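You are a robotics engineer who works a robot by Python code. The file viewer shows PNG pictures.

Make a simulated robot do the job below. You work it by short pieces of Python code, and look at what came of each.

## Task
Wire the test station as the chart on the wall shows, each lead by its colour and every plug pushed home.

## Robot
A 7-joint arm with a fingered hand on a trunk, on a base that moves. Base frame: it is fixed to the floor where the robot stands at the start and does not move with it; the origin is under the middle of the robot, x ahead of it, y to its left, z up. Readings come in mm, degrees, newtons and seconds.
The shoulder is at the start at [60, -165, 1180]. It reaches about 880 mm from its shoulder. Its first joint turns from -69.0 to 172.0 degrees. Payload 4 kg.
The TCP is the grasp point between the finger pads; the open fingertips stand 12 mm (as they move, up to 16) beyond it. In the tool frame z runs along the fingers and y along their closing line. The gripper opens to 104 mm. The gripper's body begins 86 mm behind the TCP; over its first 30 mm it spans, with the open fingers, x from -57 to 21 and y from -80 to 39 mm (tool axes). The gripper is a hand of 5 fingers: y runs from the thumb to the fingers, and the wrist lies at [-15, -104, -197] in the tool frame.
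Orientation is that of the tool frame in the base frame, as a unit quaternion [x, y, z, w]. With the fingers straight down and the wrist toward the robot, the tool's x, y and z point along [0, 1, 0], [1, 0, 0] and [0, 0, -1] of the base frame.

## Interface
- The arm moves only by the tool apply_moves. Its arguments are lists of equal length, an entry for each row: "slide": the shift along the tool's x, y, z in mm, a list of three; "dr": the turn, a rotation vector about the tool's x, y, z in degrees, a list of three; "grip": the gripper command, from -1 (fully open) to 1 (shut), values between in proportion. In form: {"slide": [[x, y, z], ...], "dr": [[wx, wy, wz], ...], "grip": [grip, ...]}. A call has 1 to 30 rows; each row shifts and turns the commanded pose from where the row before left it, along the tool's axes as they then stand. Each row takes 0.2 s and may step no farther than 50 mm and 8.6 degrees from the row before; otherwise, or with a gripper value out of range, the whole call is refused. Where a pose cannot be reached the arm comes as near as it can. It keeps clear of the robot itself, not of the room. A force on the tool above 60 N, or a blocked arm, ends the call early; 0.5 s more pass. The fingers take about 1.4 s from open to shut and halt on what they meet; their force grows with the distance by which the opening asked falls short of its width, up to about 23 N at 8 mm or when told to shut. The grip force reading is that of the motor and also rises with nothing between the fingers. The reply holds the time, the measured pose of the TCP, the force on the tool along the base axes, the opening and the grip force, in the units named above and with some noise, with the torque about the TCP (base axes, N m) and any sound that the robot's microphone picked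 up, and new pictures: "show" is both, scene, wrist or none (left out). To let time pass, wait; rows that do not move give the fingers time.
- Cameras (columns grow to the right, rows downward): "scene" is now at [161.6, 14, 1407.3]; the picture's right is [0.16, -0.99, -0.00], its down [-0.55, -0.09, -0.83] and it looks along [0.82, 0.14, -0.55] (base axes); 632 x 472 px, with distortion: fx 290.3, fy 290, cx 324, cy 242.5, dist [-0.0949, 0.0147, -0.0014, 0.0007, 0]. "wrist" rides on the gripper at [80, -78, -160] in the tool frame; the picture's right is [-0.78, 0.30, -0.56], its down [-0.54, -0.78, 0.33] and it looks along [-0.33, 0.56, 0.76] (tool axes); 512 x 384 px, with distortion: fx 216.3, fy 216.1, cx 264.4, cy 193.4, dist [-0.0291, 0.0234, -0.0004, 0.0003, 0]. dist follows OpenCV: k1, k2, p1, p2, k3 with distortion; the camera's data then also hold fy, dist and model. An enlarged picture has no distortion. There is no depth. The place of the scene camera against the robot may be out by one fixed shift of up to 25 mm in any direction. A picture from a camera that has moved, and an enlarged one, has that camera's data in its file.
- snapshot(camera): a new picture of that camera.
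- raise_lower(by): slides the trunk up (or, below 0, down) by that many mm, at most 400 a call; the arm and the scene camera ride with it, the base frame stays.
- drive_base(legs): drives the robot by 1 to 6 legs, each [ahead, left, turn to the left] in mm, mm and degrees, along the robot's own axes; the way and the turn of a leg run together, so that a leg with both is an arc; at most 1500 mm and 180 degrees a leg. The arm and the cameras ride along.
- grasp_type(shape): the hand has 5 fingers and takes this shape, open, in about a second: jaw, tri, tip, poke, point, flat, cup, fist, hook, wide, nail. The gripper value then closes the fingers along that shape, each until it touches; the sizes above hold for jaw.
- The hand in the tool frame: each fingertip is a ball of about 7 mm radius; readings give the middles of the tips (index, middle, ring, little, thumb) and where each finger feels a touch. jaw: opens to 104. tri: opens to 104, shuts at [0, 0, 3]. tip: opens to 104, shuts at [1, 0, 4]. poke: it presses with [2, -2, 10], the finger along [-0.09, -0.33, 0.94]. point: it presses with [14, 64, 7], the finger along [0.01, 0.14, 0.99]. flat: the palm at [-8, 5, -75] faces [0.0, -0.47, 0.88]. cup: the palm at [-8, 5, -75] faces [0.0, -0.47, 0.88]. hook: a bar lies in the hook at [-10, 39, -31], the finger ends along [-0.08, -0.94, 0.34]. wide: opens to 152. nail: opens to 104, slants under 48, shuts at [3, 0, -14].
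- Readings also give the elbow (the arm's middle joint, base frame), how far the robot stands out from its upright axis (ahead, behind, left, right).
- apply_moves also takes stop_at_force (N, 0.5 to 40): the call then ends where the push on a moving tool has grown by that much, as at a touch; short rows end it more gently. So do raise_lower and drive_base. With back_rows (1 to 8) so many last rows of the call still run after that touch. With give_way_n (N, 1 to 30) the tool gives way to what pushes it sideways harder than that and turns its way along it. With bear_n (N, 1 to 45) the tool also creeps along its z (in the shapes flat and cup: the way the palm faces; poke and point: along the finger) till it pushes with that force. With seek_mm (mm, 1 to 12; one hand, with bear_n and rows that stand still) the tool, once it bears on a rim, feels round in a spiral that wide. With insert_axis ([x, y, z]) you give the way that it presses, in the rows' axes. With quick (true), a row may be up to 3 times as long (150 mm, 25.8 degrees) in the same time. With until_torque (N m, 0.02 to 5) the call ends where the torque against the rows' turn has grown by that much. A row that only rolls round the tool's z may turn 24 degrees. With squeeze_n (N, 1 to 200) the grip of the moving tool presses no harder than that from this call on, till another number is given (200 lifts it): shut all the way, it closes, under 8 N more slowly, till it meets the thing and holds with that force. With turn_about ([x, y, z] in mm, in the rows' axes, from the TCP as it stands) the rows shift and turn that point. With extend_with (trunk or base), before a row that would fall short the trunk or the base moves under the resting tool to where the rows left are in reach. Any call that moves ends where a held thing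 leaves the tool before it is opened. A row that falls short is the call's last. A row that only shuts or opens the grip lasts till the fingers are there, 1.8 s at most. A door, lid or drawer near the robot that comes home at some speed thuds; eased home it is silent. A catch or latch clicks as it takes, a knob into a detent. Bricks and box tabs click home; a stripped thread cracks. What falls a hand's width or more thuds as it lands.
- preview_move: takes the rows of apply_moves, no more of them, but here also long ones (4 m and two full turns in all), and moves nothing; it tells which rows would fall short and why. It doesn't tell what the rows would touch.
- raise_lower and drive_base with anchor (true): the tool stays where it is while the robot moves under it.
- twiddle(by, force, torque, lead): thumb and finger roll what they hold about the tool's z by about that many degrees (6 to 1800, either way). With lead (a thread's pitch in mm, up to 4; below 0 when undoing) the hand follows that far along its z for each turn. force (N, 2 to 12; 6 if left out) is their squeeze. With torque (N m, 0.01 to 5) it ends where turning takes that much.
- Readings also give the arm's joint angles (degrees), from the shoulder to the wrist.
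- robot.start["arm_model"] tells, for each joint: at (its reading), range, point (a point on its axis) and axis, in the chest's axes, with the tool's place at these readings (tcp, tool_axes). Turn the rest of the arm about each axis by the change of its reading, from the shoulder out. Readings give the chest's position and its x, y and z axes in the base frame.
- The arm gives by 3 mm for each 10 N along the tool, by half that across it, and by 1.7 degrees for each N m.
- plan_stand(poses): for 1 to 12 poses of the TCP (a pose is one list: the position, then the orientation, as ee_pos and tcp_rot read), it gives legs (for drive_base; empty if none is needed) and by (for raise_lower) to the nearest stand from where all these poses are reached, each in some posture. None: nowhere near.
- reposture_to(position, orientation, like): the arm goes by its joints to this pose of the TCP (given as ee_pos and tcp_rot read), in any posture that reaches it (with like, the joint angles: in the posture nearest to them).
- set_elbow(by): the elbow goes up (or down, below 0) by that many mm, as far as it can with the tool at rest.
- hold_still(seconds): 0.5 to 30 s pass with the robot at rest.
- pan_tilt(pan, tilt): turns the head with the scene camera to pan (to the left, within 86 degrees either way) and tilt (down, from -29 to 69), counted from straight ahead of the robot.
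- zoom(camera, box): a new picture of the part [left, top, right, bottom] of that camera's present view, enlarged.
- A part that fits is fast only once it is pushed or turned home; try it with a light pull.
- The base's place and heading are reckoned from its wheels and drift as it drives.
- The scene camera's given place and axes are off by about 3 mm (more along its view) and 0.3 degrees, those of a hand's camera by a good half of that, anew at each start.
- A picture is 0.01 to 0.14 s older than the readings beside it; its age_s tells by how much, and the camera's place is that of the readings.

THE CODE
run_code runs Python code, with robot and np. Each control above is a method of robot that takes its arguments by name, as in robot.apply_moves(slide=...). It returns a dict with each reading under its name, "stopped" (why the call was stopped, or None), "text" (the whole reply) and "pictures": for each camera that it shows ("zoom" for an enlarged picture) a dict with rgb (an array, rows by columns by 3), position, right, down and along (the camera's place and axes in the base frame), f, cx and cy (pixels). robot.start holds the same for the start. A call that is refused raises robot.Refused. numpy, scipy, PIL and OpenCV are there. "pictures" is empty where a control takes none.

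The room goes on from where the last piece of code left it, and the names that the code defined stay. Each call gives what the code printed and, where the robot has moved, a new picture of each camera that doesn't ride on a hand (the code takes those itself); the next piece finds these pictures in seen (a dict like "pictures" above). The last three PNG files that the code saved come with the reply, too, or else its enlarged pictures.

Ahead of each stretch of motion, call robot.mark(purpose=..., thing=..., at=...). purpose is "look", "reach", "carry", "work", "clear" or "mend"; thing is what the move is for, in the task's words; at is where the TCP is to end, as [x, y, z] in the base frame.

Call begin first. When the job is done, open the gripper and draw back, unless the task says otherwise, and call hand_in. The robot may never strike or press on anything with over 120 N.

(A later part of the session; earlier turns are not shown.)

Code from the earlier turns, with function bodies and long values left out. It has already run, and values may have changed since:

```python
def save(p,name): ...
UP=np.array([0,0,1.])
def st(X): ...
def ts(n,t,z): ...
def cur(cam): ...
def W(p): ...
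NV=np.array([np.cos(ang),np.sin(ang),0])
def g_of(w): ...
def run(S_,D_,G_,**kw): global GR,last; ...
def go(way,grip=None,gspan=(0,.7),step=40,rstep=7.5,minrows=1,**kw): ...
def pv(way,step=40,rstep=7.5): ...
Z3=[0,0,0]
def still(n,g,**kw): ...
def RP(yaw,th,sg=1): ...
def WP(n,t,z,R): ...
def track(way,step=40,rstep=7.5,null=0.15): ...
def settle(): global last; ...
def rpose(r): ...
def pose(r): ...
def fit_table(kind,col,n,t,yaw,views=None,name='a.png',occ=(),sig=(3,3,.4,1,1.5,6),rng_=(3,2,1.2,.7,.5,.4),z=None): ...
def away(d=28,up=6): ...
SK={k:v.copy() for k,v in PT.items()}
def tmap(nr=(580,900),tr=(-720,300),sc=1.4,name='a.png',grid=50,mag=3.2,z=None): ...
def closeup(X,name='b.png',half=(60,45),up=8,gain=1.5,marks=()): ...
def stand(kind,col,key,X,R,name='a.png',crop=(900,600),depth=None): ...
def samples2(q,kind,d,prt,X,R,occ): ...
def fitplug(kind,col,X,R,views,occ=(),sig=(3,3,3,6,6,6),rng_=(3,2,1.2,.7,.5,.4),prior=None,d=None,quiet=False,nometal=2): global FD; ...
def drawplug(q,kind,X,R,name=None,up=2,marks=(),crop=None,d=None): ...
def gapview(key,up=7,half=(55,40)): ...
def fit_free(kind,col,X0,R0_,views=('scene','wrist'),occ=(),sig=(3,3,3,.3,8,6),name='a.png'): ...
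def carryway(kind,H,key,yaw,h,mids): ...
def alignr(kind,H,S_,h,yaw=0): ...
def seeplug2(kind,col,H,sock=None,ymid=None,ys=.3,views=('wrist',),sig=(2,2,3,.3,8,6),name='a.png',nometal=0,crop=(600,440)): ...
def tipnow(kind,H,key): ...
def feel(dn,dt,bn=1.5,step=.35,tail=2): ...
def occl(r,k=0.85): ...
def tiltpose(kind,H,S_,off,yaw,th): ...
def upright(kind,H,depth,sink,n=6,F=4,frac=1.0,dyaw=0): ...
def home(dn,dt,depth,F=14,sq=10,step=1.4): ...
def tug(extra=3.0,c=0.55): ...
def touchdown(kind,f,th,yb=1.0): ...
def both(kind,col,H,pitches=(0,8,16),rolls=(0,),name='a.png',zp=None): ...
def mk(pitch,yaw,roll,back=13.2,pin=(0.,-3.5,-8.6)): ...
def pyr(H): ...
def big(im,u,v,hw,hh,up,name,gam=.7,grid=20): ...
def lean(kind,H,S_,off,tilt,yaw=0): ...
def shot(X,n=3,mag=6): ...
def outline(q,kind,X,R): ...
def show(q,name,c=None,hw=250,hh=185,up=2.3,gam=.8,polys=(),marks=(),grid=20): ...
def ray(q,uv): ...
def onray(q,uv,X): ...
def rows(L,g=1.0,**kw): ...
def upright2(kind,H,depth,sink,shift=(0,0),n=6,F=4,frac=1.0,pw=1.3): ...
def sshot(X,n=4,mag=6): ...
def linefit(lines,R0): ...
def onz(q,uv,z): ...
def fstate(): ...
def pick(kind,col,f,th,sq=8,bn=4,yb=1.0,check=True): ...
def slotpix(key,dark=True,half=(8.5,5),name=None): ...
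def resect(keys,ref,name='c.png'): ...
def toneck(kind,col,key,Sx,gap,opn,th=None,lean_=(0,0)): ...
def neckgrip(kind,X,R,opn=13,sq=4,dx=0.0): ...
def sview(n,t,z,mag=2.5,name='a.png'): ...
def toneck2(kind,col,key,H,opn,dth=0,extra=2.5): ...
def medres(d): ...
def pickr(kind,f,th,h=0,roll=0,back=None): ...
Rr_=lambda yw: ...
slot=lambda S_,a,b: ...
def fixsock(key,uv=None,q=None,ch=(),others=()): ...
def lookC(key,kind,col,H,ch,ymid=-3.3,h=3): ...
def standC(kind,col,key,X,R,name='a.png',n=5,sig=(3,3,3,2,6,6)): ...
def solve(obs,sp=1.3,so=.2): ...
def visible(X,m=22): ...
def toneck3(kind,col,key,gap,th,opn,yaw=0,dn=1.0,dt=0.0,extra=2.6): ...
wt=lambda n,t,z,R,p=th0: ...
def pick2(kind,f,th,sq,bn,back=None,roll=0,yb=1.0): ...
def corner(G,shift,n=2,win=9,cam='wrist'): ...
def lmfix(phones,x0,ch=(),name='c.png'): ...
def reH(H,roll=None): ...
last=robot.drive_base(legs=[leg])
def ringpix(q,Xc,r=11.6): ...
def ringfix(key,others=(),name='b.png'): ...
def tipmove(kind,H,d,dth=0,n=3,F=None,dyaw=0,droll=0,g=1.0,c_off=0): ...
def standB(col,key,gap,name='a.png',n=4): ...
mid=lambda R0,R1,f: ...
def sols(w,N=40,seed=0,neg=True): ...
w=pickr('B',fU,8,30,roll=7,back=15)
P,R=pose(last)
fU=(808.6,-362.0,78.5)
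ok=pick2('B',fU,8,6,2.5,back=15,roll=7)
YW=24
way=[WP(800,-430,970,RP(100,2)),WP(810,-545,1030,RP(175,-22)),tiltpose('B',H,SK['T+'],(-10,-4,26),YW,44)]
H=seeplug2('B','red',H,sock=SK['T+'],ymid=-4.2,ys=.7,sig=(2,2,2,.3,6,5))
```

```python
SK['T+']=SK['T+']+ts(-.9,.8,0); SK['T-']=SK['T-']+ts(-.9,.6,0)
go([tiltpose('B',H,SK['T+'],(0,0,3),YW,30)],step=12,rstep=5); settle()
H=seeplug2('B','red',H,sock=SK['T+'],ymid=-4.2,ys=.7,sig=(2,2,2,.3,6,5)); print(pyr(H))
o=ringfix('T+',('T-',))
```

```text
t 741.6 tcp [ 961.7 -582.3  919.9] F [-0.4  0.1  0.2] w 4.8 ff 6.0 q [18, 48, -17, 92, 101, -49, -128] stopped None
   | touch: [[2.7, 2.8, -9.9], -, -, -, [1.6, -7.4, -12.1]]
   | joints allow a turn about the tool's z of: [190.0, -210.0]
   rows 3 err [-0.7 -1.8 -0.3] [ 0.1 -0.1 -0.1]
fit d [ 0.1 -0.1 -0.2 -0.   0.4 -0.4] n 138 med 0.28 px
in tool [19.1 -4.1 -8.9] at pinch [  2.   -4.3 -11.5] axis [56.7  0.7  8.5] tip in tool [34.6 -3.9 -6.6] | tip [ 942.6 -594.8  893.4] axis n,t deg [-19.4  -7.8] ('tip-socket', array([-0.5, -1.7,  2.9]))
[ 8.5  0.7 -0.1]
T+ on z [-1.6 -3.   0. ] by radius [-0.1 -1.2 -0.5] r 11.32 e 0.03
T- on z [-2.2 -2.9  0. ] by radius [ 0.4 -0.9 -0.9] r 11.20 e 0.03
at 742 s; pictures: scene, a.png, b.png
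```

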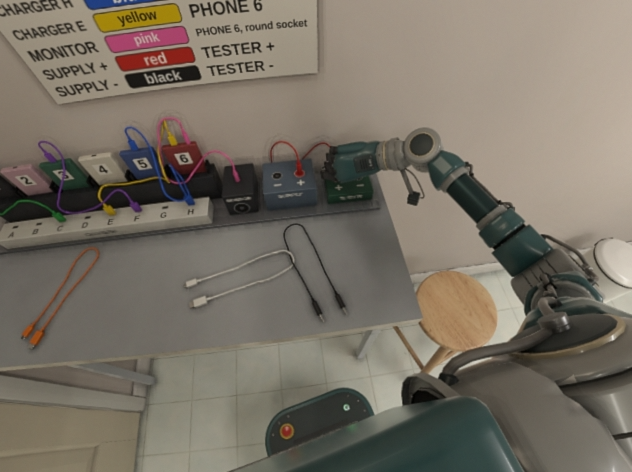

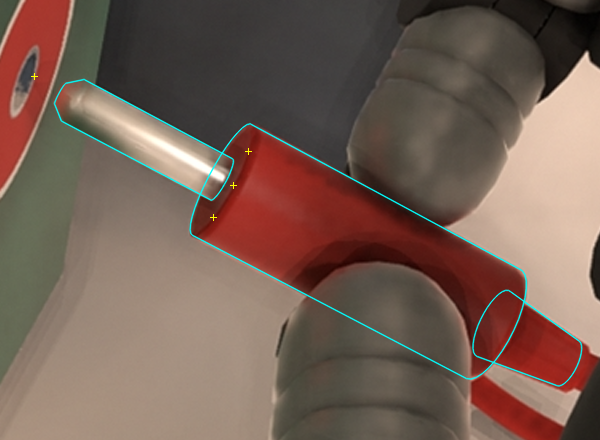

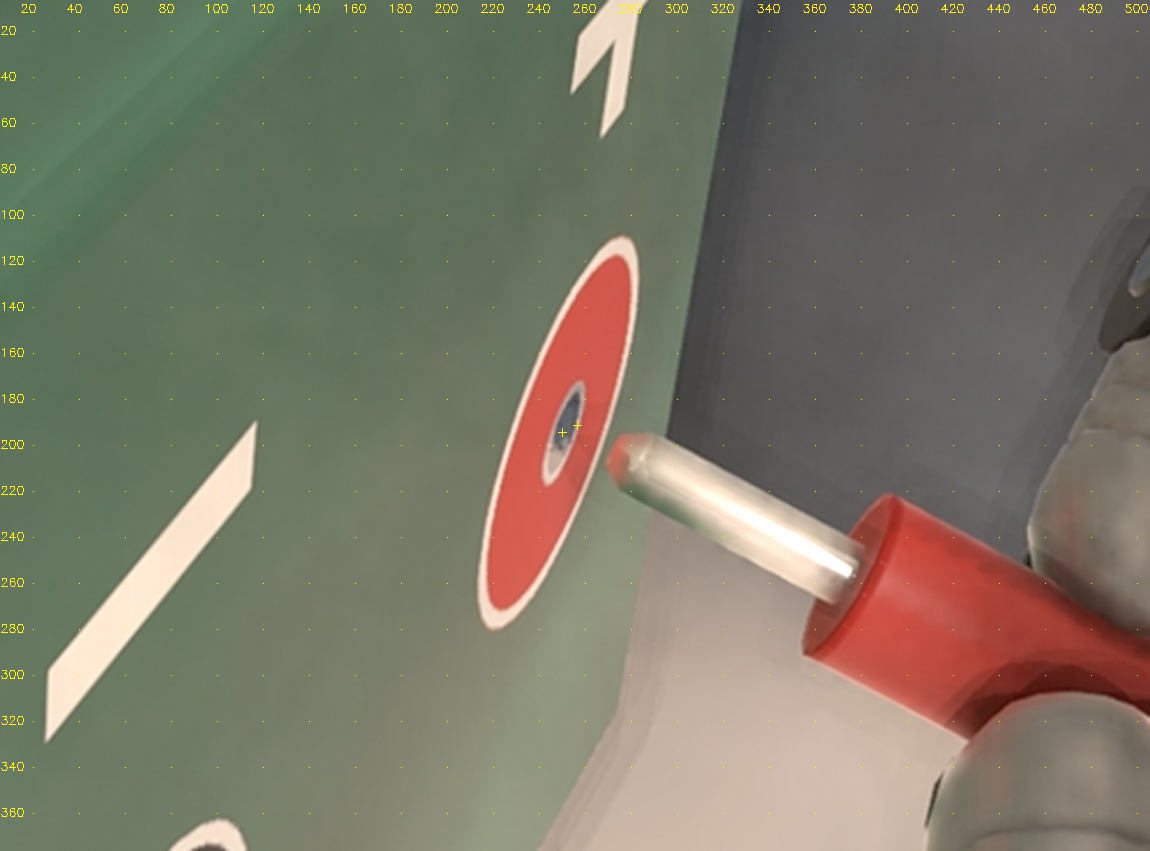

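```python
SK['T+']=o[0][3].copy(); d=tipnow('B',H,'T+')
robot.mark(purpose='work',thing='red plug into TESTER +',at=(SK['T+']+UP*12+NV*14).tolist())
tipmove('B',H,[(.4,.5,-1),(.4,.5,-2.2),(.3,.45,-3.3),(0,.35,-4.3),(-.35,.2,-5.3),(-.7,.1,-6.3)],F=2); settle(); fstate()
H=seeplug2('B','red',H,sock=SK['T+'],ymid=-4.2,ys=.7,sig=(2,2,2,.3,6,5),nometal=99); print(pyr(H))
show(shot(SK['T+'],n=2),'b.png',hw=110,hh=80,up=5,marks=[SK['T+']])
```

```text
tip-socket [-0.4 -0.5  3.5] axis [-19.4  -7.8]
t 743.7 tcp [ 962.1 -579.9  913.7] F [ 0.4 -0.7  0.4] w 4.8 ff 5.5 q [18, 47, -17, 92, 101, -49, -129] stopped None
   | touch: [[1.1, 2.7, -9.6], -, -, -, [2.1, -6.8, -11.5]]
   | joints allow a turn about the tool's z of: [190.0, -210.0]
['mean force: [-0.21, 0.15, -0.36]'] touch [[1.9, 3.0, -11.1], [2.8, -6.9, -12.0]] tips [3.2, 7.3, -14.0] [3.1, -12.2, -14.6] w 4.7 ff 5.7
fit d [-0.1 -0.2 -0.2 -0.   1.2 -0.8] n 93 med 0.31 px
in tool [19.  -4.3 -9.1] at pinch [  2.4  -4.3 -11.3] axis [56.8 -0.1  7.3] tip in tool [34.6 -4.3 -7.1] | tip [ 942.4 -593.3  887.5] axis n,t deg [-20.2  -9. ] ('tip-socket', array([-0.6,  1. , -2.4]))
[ 7.3 -0.1 -0.1]
at 744 s; pictures: scene, a.png, b.png
```

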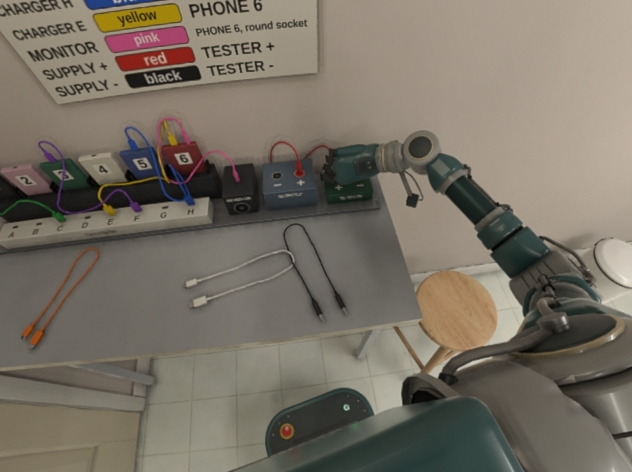

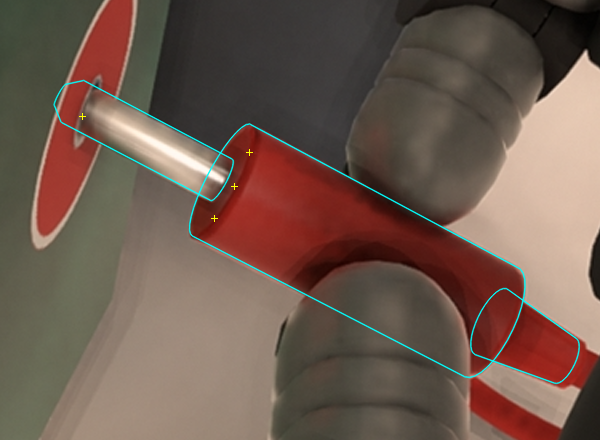

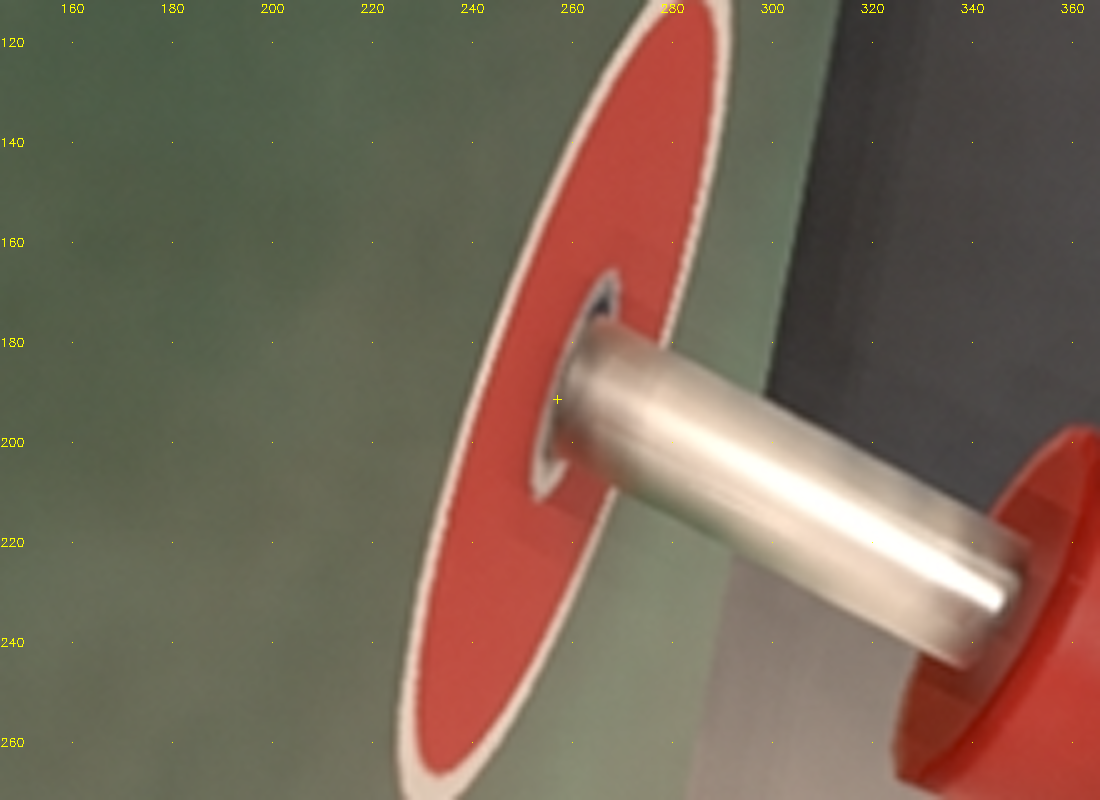

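```python
hz=np.array([np.cos(np.radians(YW)),np.sin(np.radians(YW))])
D=[(*(-hz*1.6*(i/7)),-6.0*(i/7)**2) for i in range(1,8)]
tipmove('B',H,D,dth=-16,F=5,c_off=2.4); settle(); fstate()
H=seeplug2('B','red',H,sock=SK['T+'],ymid=-4.2,ys=.7,sig=(2,2,2,.3,6,5),nometal=99); print(pyr(H))
P,R=pose(last); print('cam',st(W(cur('wrist'))['position']),'hand th',np.degrees(np.arcsin(-R[2,2])),'elbow',st(last['elbow']))
```

```text
t 746.0 tcp [ 952.6 -583.5  915.6] F [ 0.4 -0.2  2. ] w 5.4 ff 5.8 q [7, 40, -6, 92, 110, -47, -154] stopped None
   | touch: [[1.2, 3.5, -9.7], -, -, -, [0.3, -7.5, -10.9]]
   | joints allow a turn about the tool's z of: [140.0, -230.0]
['mean force: [0.07, 0.43, 3.06]'] touch [[2.6, 2.8, -9.6], [0.5, -7.2, -10.7]] tips [3.2, 7.3, -14.0] [1.7, -12.0, -15.4] w 5.4 ff 5.5
fit d [-1.8 -0.   1.3 -0.  -4.  -0.3] n 89 med 0.34 px
in tool [17.1 -4.3 -8.1] at pinch [  1.6  -4.2 -11.2] axis [56.2 -0.5 11.2] tip in tool [32.5 -4.4 -5. ] | tip [ 943.  -592.8  885.2] axis n,t deg [-2.2 -1.5] ('tip-socket', array([-0. ,  1.5, -4.7]))
[11.3 -0.5 -0.1]
cam [ 827.1 -727.4  875.3] hand th 13.900484749992293 elbow [ 509.2 -838.2  969.3]
at 747 s; pictures: scene, a.png
```

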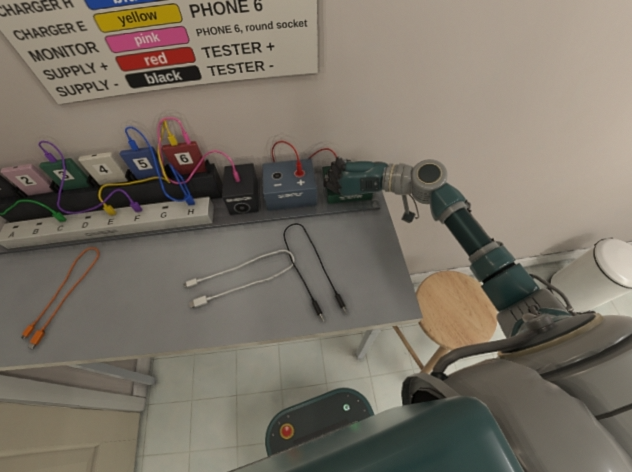

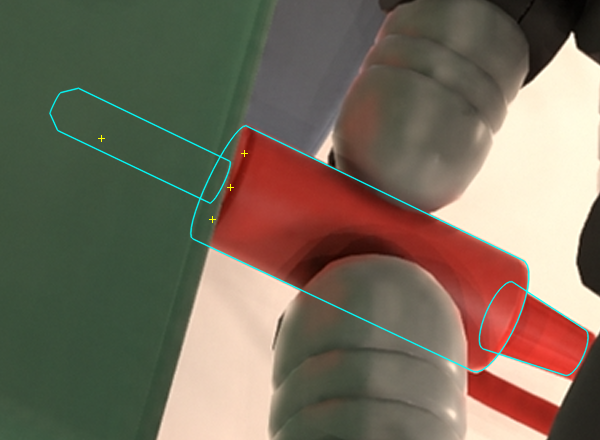

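```python
toneck3('B','red','T+',10.8,22,17,yaw=YW,dn=.5,dt=.5,extra=2.6); fstate()
o=ringfix('T-',('T+',)); 
SK['T+']=SK['T+']+(o[0][3]-SK['T-'])*0
X,R=standB('red','T+',10.8)
```

```text
t 748.4 tcp [ 954.6 -587.3  933.3] F [0.5 0.3 0.6] w 17.2 ff 0.1 q [12, 47, -11, 95, 106, -46, -138] stopped None
   | joints allow a turn about the tool's z of: [160.0, -220.0]
['mean force: [0.17, -0.09, -0.37]'] touch [] tips [3.3, 16.3, -13.8] [3.7, -16.0, -15.6] w 17.2 ff 0.0
T- on z [-0.6 -1.1  0. ] by radius [ 0.7 -0.1 -0.3] r 11.35 e 0.06
T+ on z [3.1 4.3 0. ] by radius [-0.   0.5  0.7] r 11.79 e 0.09
fit d [-0.8  0.2 -0.   0.   1.6  0.2] n 110 med 0.27 px
T+ front-socket [-0.   0.2 11.6] axis n,t [-1.6  0.2] | neck-socket [ 0.9  0.1 45.7] neck-NK in tool [0.3 0.7 0.5]
at 749 s; pictures: scene, b.png, a.png
```

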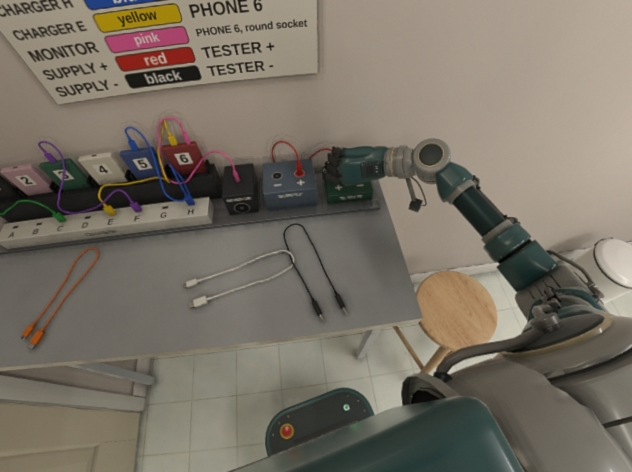

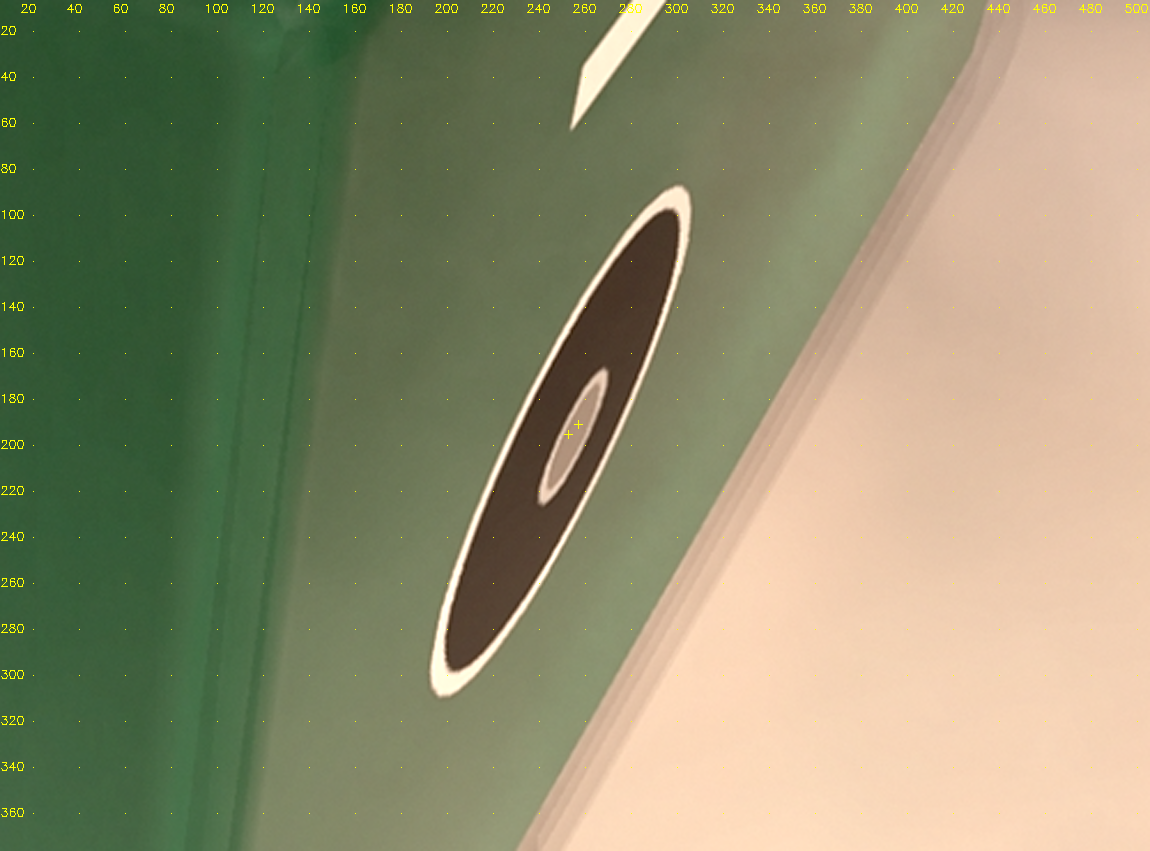

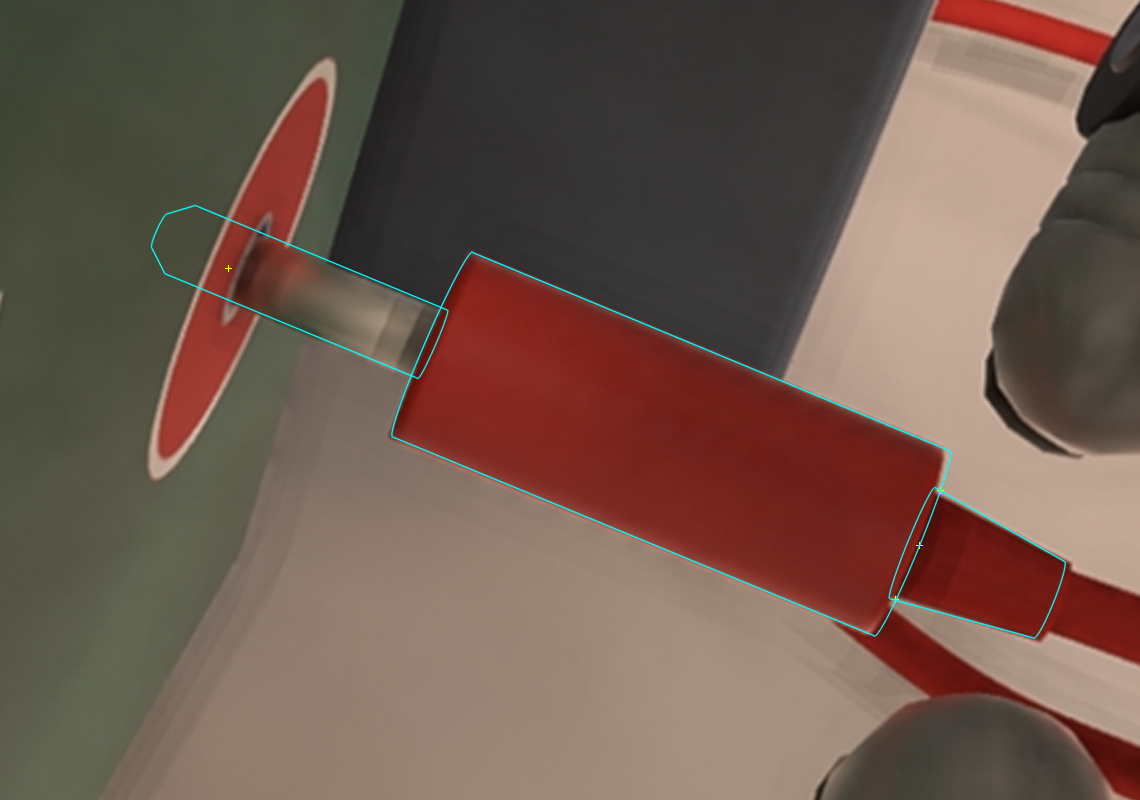

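```python
robot.mark(purpose='work',thing='red plug in TESTER +',at=(pose(last)[0]-UP*13).tolist())
neckgrip('B',X,R,opn=14,sq=4,dx=-0.8)
r=home(-.6,0,22.5,F=14,sq=7,step=1.7)
if 'snap' in r['text']:
    rows([(0,0,1.3)]*3,stop_at_force=5.5); fstate()
    robot.mark(purpose='clear',thing='red plug in TESTER +',at=away(45,10)[0].tolist())
    still(2,g_of(19))
X,R=standB('red','T+',0.2)
tmap((600,900),(-620,-220),sc=3,name='c.png',grid=20,mag=5); sview(950,-500,930,3,'b.png')
```

```text
shift in tool [-0.5  0.7  0.5]
t 750.6 tcp [ 954.1 -585.8  932.4] F [0.2 1.3 0.4] w 0.2 ff 4.4 q [12, 47, -11, 95, 106, -46, -138] stopped None
   | touch: [[7.3, 0.7, -7.6], -, -, -, [2.8, -4.5, -10.2]]
   | joints allow a turn about the tool's z of: [160.0, -220.0]
['mean force: [-0.69, 0.47, 1.15]'] touch [[6.6, 1.3, -7.8], [3.0, -5.9, -9.2]] tips [4.6, 4.7, -12.9] [3.2, -9.9, -15.0] w 0.2 ff 4.6
t 753.8 tcp [ 954.2 -585.1  927.6] F [-3.9  0.5  2. ] w 0.2 ff 7.3 q [11, 46, -11, 94, 106, -46, -139] stopped stopped in row 11: the force on the tool changed by as much as was asked; the commanded pose now lies on the row's line, as far along as the tool got
   | touch: [[7.2, 1.1, -7.4], -, -, -, [2.4, -3.7, -10.5]]
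   | joints allow a turn about the tool's z of: [150.0, -220.0]
   | stopped in row 11: the force on the tool changed by as much as was asked; the commanded pose now lies on the row's line, as far along as the tool got
fit d [ 1.5  0.1 -0.1 -0.   1.8  2.1] n 70 med 0.20 px
T+ front-socket [-0.1  0.1 -1.3] axis n,t [-1.8  2.1] | neck-socket [ 0.9 -1.2 32.7] neck-NK in tool [ 7.2 -2.7  2.2]
at 754 s; pictures: scene, a.png, c.png, b.png
```

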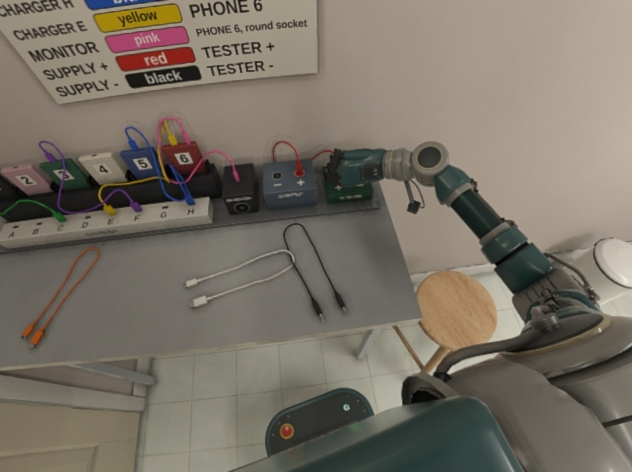

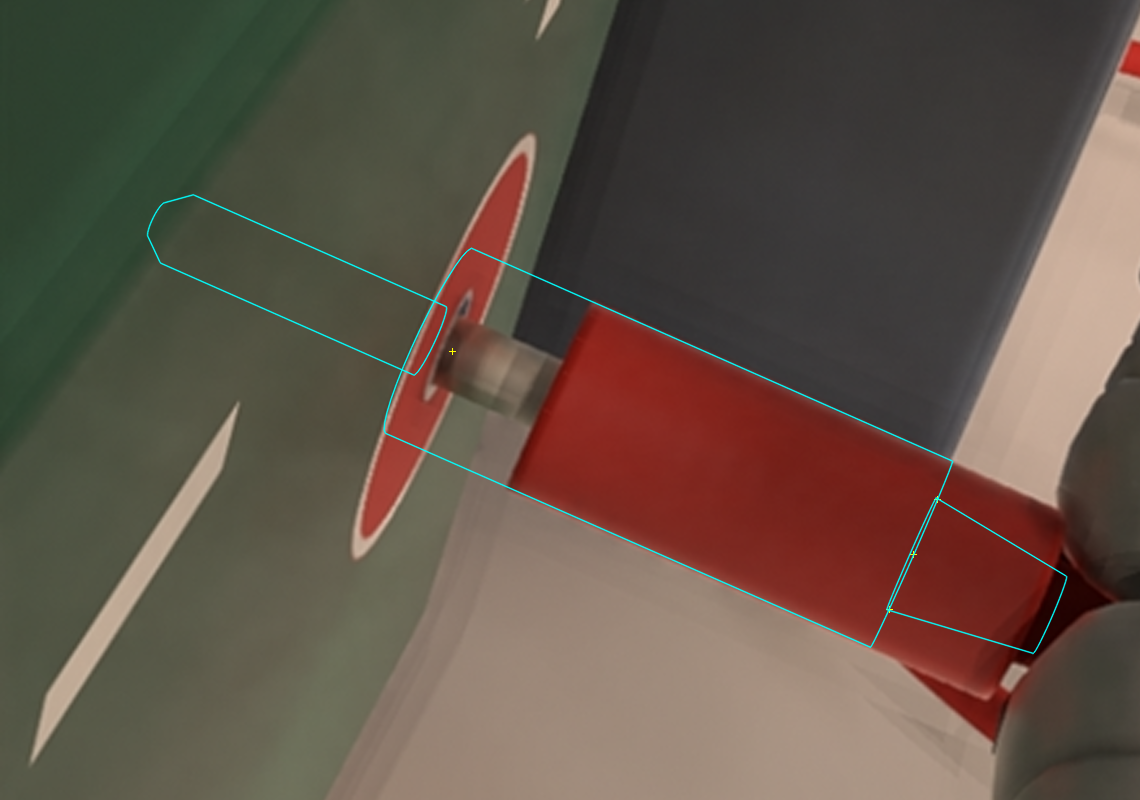

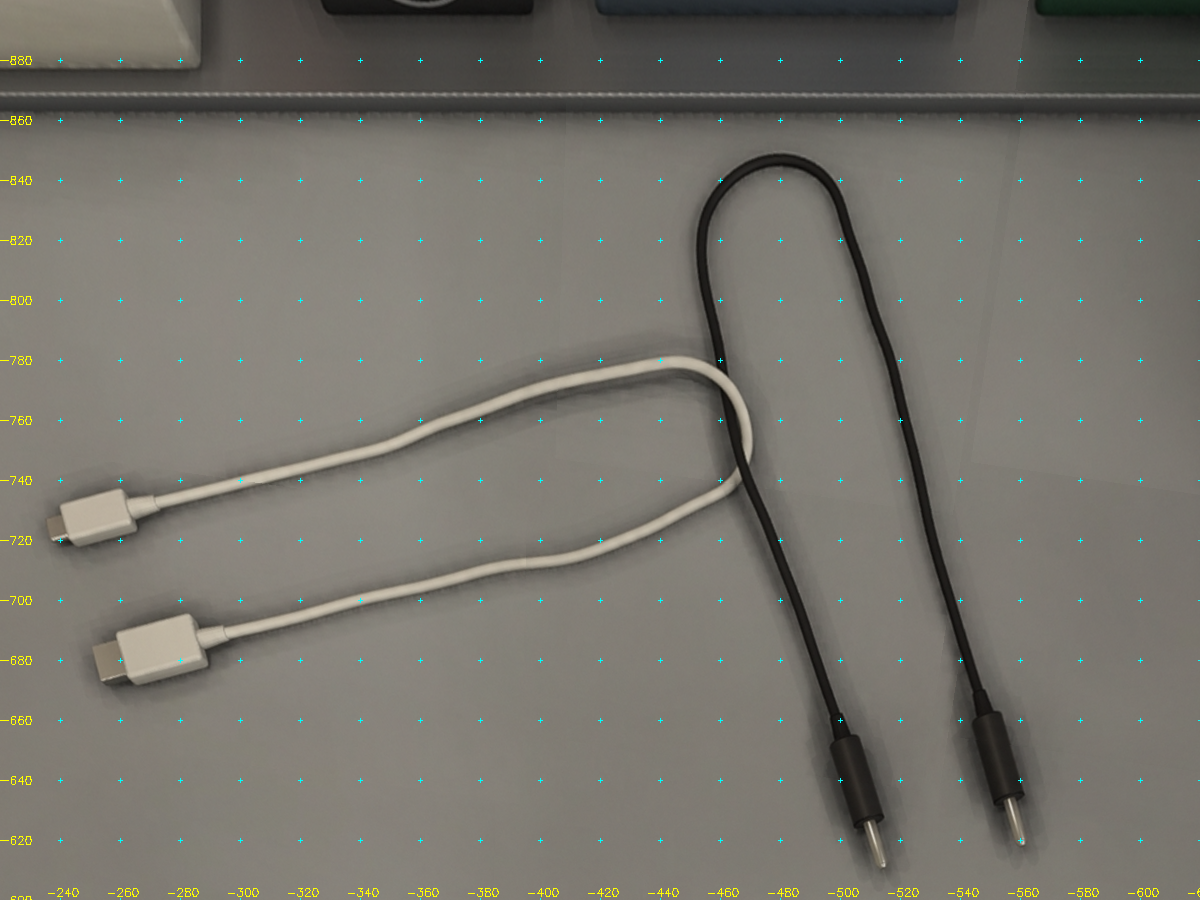

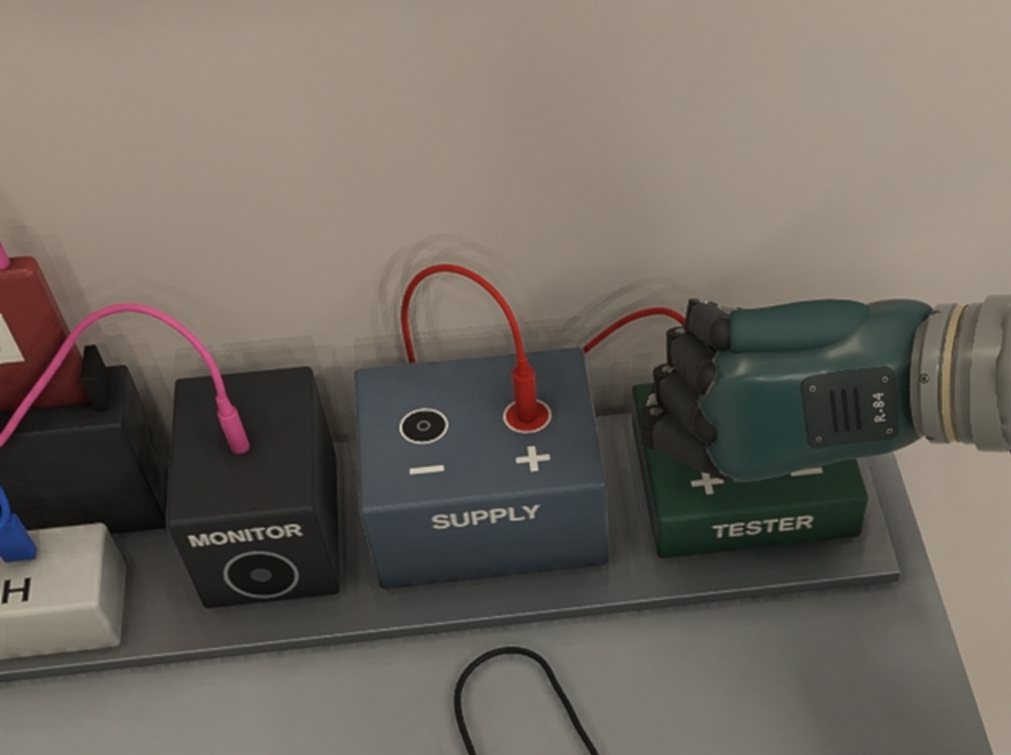

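```python
R0=rpose(last)[1]; d=R0.T@ts(*(hz*2.8),0.8)
run([Z3,d,Z3],[Z3]*3,[g_of(11),g_of(11),1.0],squeeze_n=4); settle(); fstate()
X,R=standB('red','T+',6.3)
```

```text
t 756.1 tcp [ 956.6 -584.5  928.3] F [-1.5  0.6 -0.1] w 1.9 ff 4.4 q [12, 46, -11, 94, 106, -47, -139] stopped None
   | touch: [[5.0, 0.7, -13.2], -, -, -, [3.3, -4.2, -15.1]]
   | joints allow a turn about the tool's z of: [150.0, -220.0]
['mean force: [-0.18, 0.41, -0.14]'] touch [[5.1, 1.0, -12.9], [3.0, -3.7, -15.7]] tips [3.1, 6.3, -13.7] [3.5, -10.0, -15.1] w 1.6 ff 4.0
fit d [ 0.2  0.2 -0.7  0.  -0.   3.5] n 91 med 0.34 px
T+ front-socket [-0.7  0.2  6.1] axis n,t [0.  3.5] | neck-socket [-0.7 -1.9 40.1] neck-NK in tool [ 2.8 -2.1 -4.3]
at 757 s; pictures: scene, a.png
```

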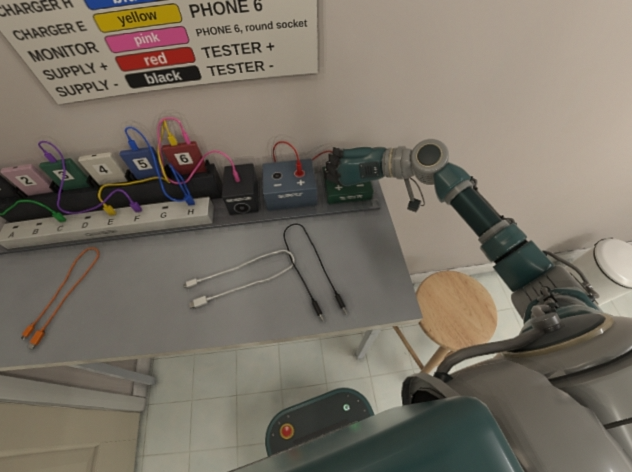

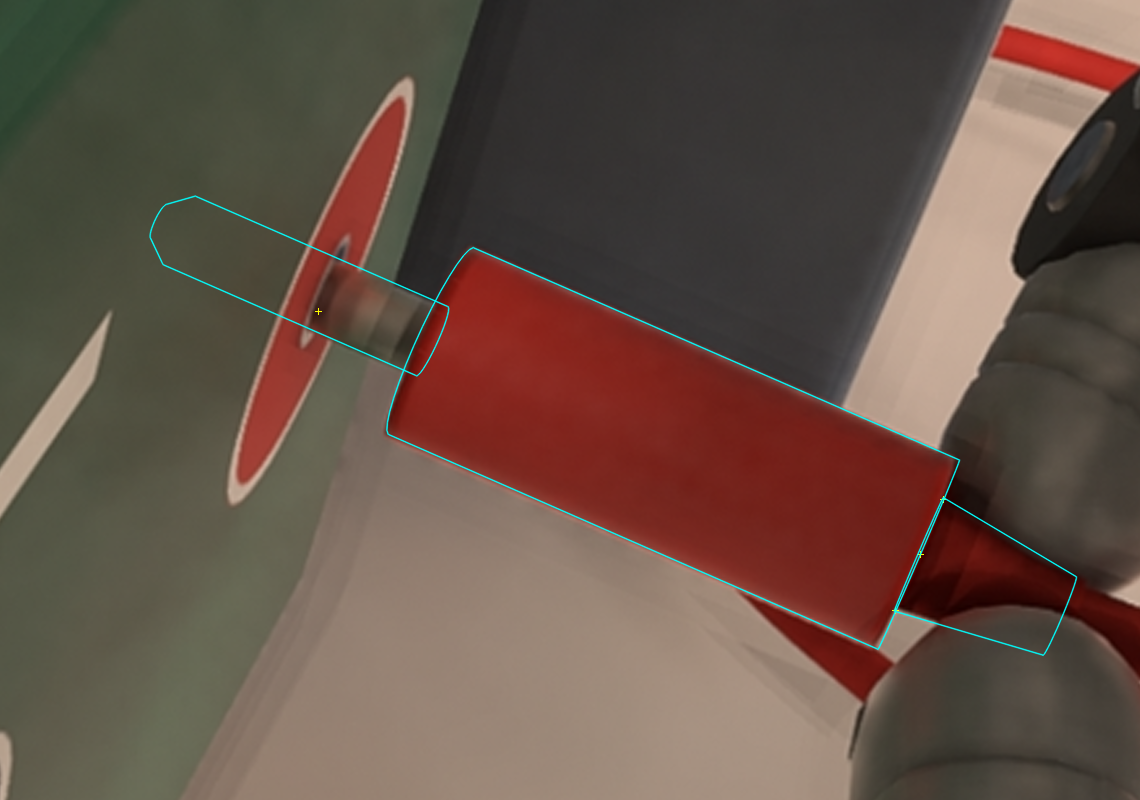

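```python
r=home(-.7,.6,19,F=15,sq=7,step=1.6)
if 'snap' in r['text']:
    rows([(0,0,1.3)]*3,stop_at_force=5.5); fstate()
    robot.mark(purpose='clear',thing='red plug in TESTER +',at=away(45,10)[0].tolist())
    still(2,g_of(19))
X,R=standB('red','T+',0.5)
```

```text
t 759.8 tcp [ 956.4 -585.5  919.5] F [0.1 0.6 3.4] w 1.6 ff 7.1 q [12, 45, -11, 92, 106, -47, -140] stopped stopped in row 13: the force on the tool changed by as much as was asked; the commanded pose now lies on the row's line, as far along as the tool got
   | touch: [[6.4, 3.0, -12.9], -, -, -, [3.6, -4.2, -15.9]]
   | joints allow a turn about the tool's z of: [150.0, -220.0]
   | heard: snap
   | stopped in row 13: the force on the tool changed by as much as was asked; the commanded pose now lies on the row's line, as far along as the tool got
t 760.9 tcp [ 956.7 -584.9  921.4] F [-0.7  0.1  0. ] w 0.8 ff 3.4 q [12, 45, -11, 93, 106, -47, -140] stopped None
   | touch: [[5.3, 3.1, -12.5], -, -, -, [2.7, -2.9, -15.4]]
   | joints allow a turn about the tool's z of: [150.0, -220.0]
[] touch [[5.3, 3.1, -12.5], [2.7, -2.9, -15.4]] tips [4.1, 5.4, -13.2] [3.2, -9.8, -16.1] w 0.8 ff 3.4
t 762.4 tcp [ 956.8 -584.2  922.4] F [-0.  -0.4  0. ] w 19.4 ff 0.0 q [12, 45, -11, 93, 106, -47, -140] stopped None
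   | mean force: [-0.1, 0.06, -0.47]
   | joints allow a turn about the tool's z of: [150.0, -220.0]
fit d [ 0.5  0.2 -0.3  0.  -3.9  5.1] n 114 med 0.34 px
T+ front-socket [-0.3  0.2  0. ] axis n,t [3.8 5.1] | neck-socket [-2.6 -2.8 33.9] neck-NK in tool [ 3.9 -2.3 -6.3]
at 762 s; pictures: scene, a.png
```

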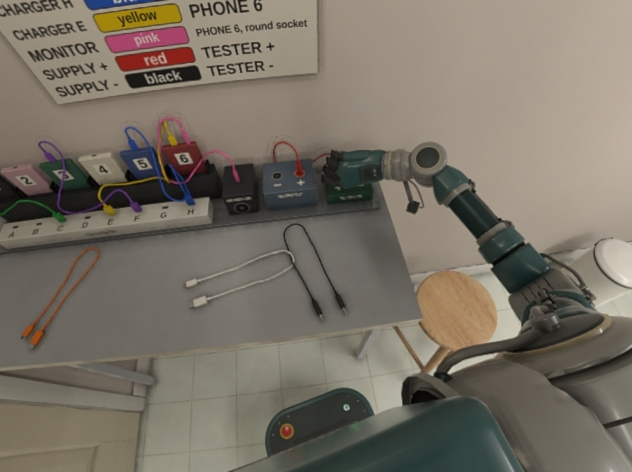

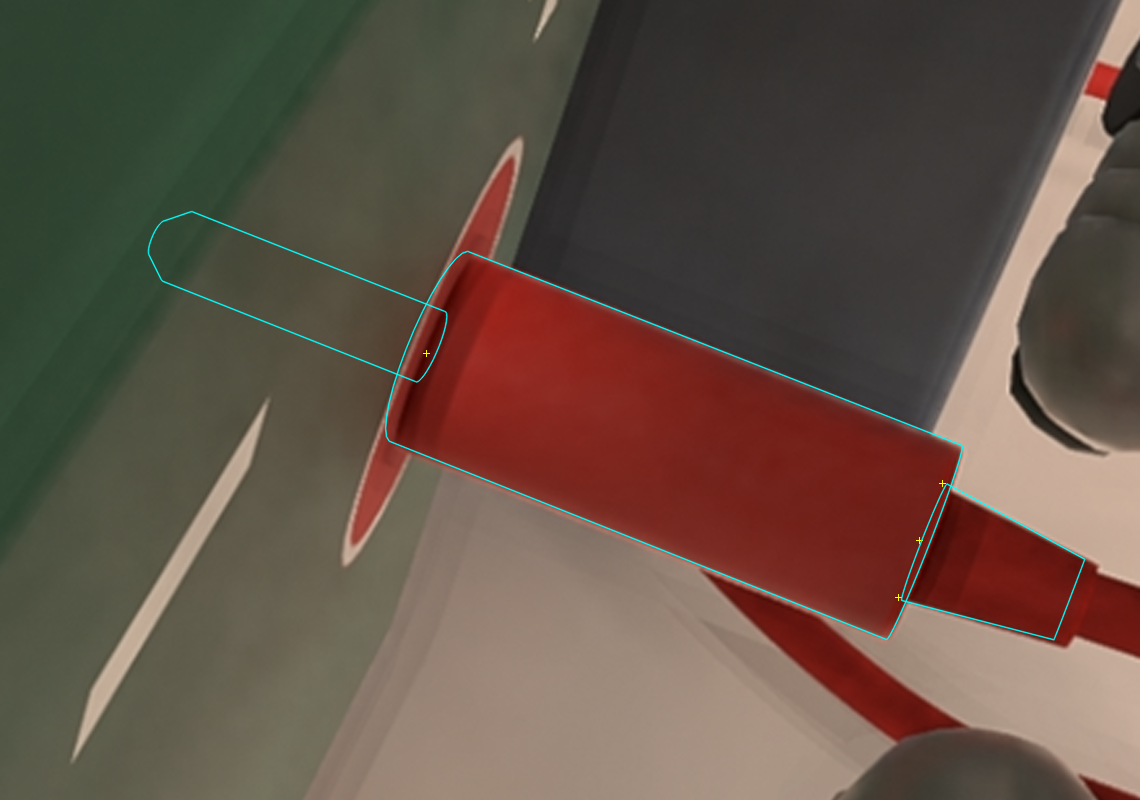

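```python
fB=fit_table('B','black',626.5,-511,195,sig=(3,3,.4,.3,2,6))
w=pickr('B',fB,5,30,roll=8,back=15); P,R=pose(last)
way=[away(42,16),(ts(790,-570,975),mid(R,w[1],.4)),w]
wl=[WP(655,-470,900,RP(170,4)),WP(700,-385,900,RP(125,4)),WP(724,-338,862,RP(104,5))]
track(way+wl); pv(way+wl)
q=sshot(ts(760,-465,855),n=3); show(q,'b.png',hw=150,hh=120,up=3.5,grid=0)
```

```text
fit d [ 0.4 -1.5 -0.1  0.  -1.9  1.8] n 174 med 0.25 px
black B [ 625.7 -509.6  856.6] yaw 196.8 pitch 1.9 roll -0.0
0 [ 957. -584.  922.] [  11.   42.   -8.   92.  103.  -50. -140.] e0 0 wr [ 838. -752. 1010.] el [ 534. -848.  982.]
3 [ 869. -591.  957.] [  -1.   52.   -0.  114.   92.  -51. -111.] e0 0 wr [ 765. -747. 1079.] el [ 489. -898. 1015.]
6 [ 769. -564.  971.] [  5.  63.  -9. 132.  82. -61. -70.] e0 0 wr [ 711. -687. 1148.] el [ 514. -929. 1071.]
9 [ 670. -525.  904.] [ 16.  56. -32. 136.  71. -74. -44.] e0 0 wr [ 675. -612. 1110.] el [ 544. -896. 1040.]
12 [ 643. -498.  876.] [ 24.  51. -45. 130.  72. -77. -28.] e0 0 wr [ 688. -575. 1081.] el [ 572. -868. 1026.]
15 [ 658. -465.  885.] [ 20.  51. -44. 134.  58. -67.  -4.] e0 0 wr [ 665. -573. 1081.] el [ 561. -871. 1020.]
18 [ 680. -424.  885.] [ 22.  41. -48. 135.  35. -75.  25.] e0 0 wr [ 644. -526. 1081.] el [ 570. -822.  982.]
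21 [ 706. -378.  884.] [ 25.  27. -54. 129.  15. -89.  47.] e0 0 wr [ 633. -457. 1079.] el [ 587. -747.  950.]
24 [ 726. -339.  847.] [ 25.  17. -59. 118.   1. -93.  62.] e0 0 wr [ 633. -395. 1042.] el [ 578. -690.  930.]
24 rows: every row is in reach
fingertips at the last pose, as now bent (base frame): [[807.0, -112.0, 861.0], [796.0, -134.0, 893.0], [802.0, -151.0, 900.0], [807.0, -162.0, 905.0], [778.0, -129.0, 862.0]]
at 762 s; pictures: scene, a.png, b.png
```

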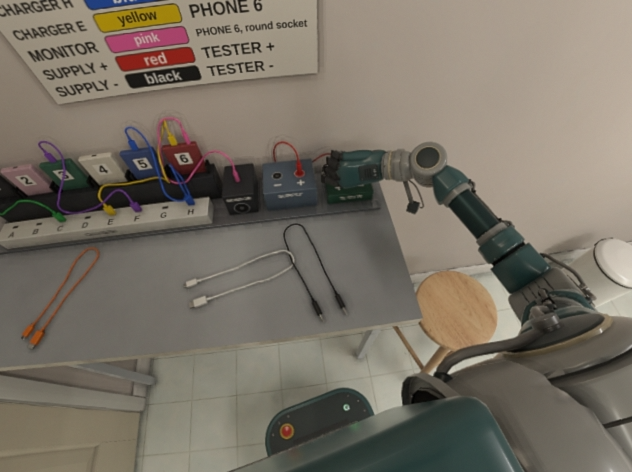

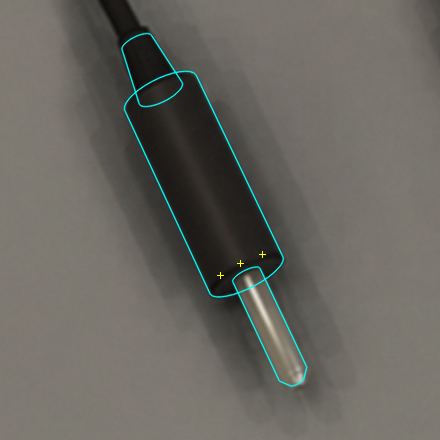

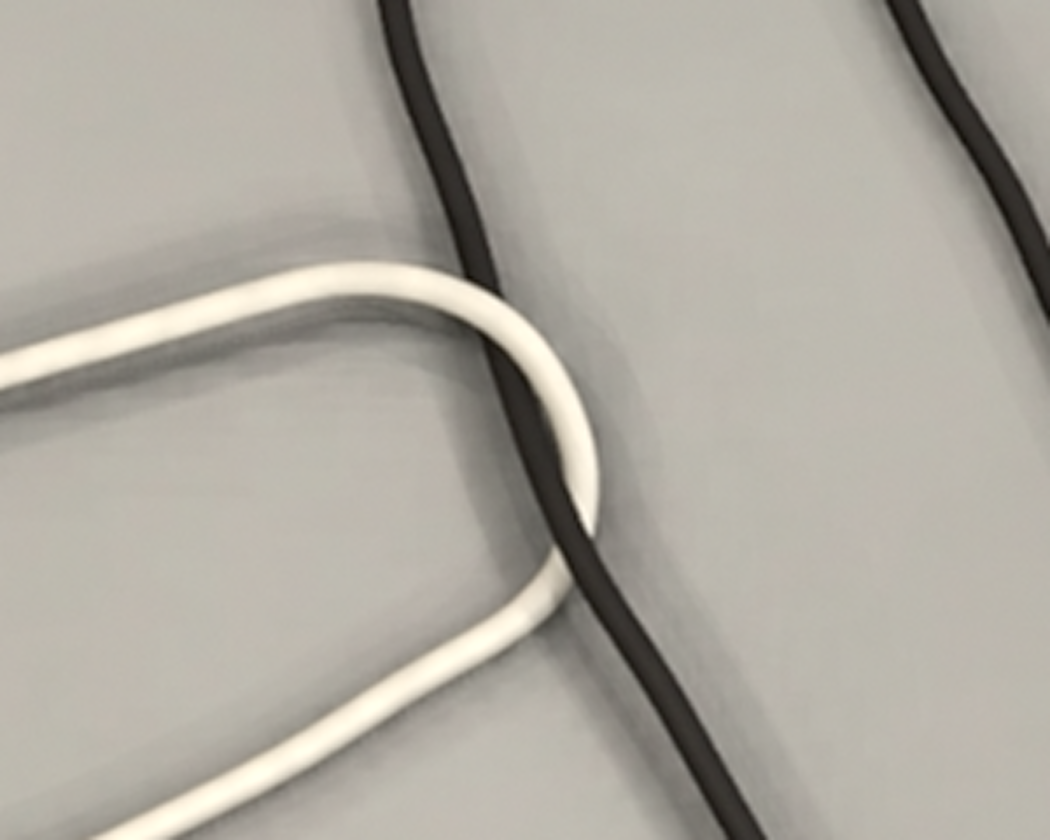

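```python
robot.mark(purpose='reach',thing='black lead, left plug',at=pickr('B',fB,5,0,roll=8,back=15)[0].tolist())
go(way,grip=g_of(17),gspan=(.3,.8)); settle(); print('elbow',st(last['elbow']))
fB2=fit_table('B','black',*fB,views=['wrist'],occ=occl(last),sig=(3,3,.4,.3,1.0,5)); save(cur('wrist'),'b.png')
sview(940,-560,910,3,'c.png')
```

```text
t 765.4 tcp [ 640.9 -505.   872.6] F [-0.6 -0.6  0.1] w 18.8 ff 0.0 q [23, 48, -43, 129, 73, -83, -34] stopped None
   | joints allow a turn about the tool's z of: [50.0, -190.0]
   rows 12 err [-0.2 -0.2 -1.2] [-0.   0.1 -0.1]
elbow [ 573.  -854.9 1016.7]
fit d [-0.7  1.3  0.1  0.   1.4  1.5] n 131 med 0.73 px
black B [ 626.7 -510.7  856.7] yaw 198.3 pitch -1.4 roll 0.0
at 766 s; pictures: scene, a.png, b.png, c.png
```

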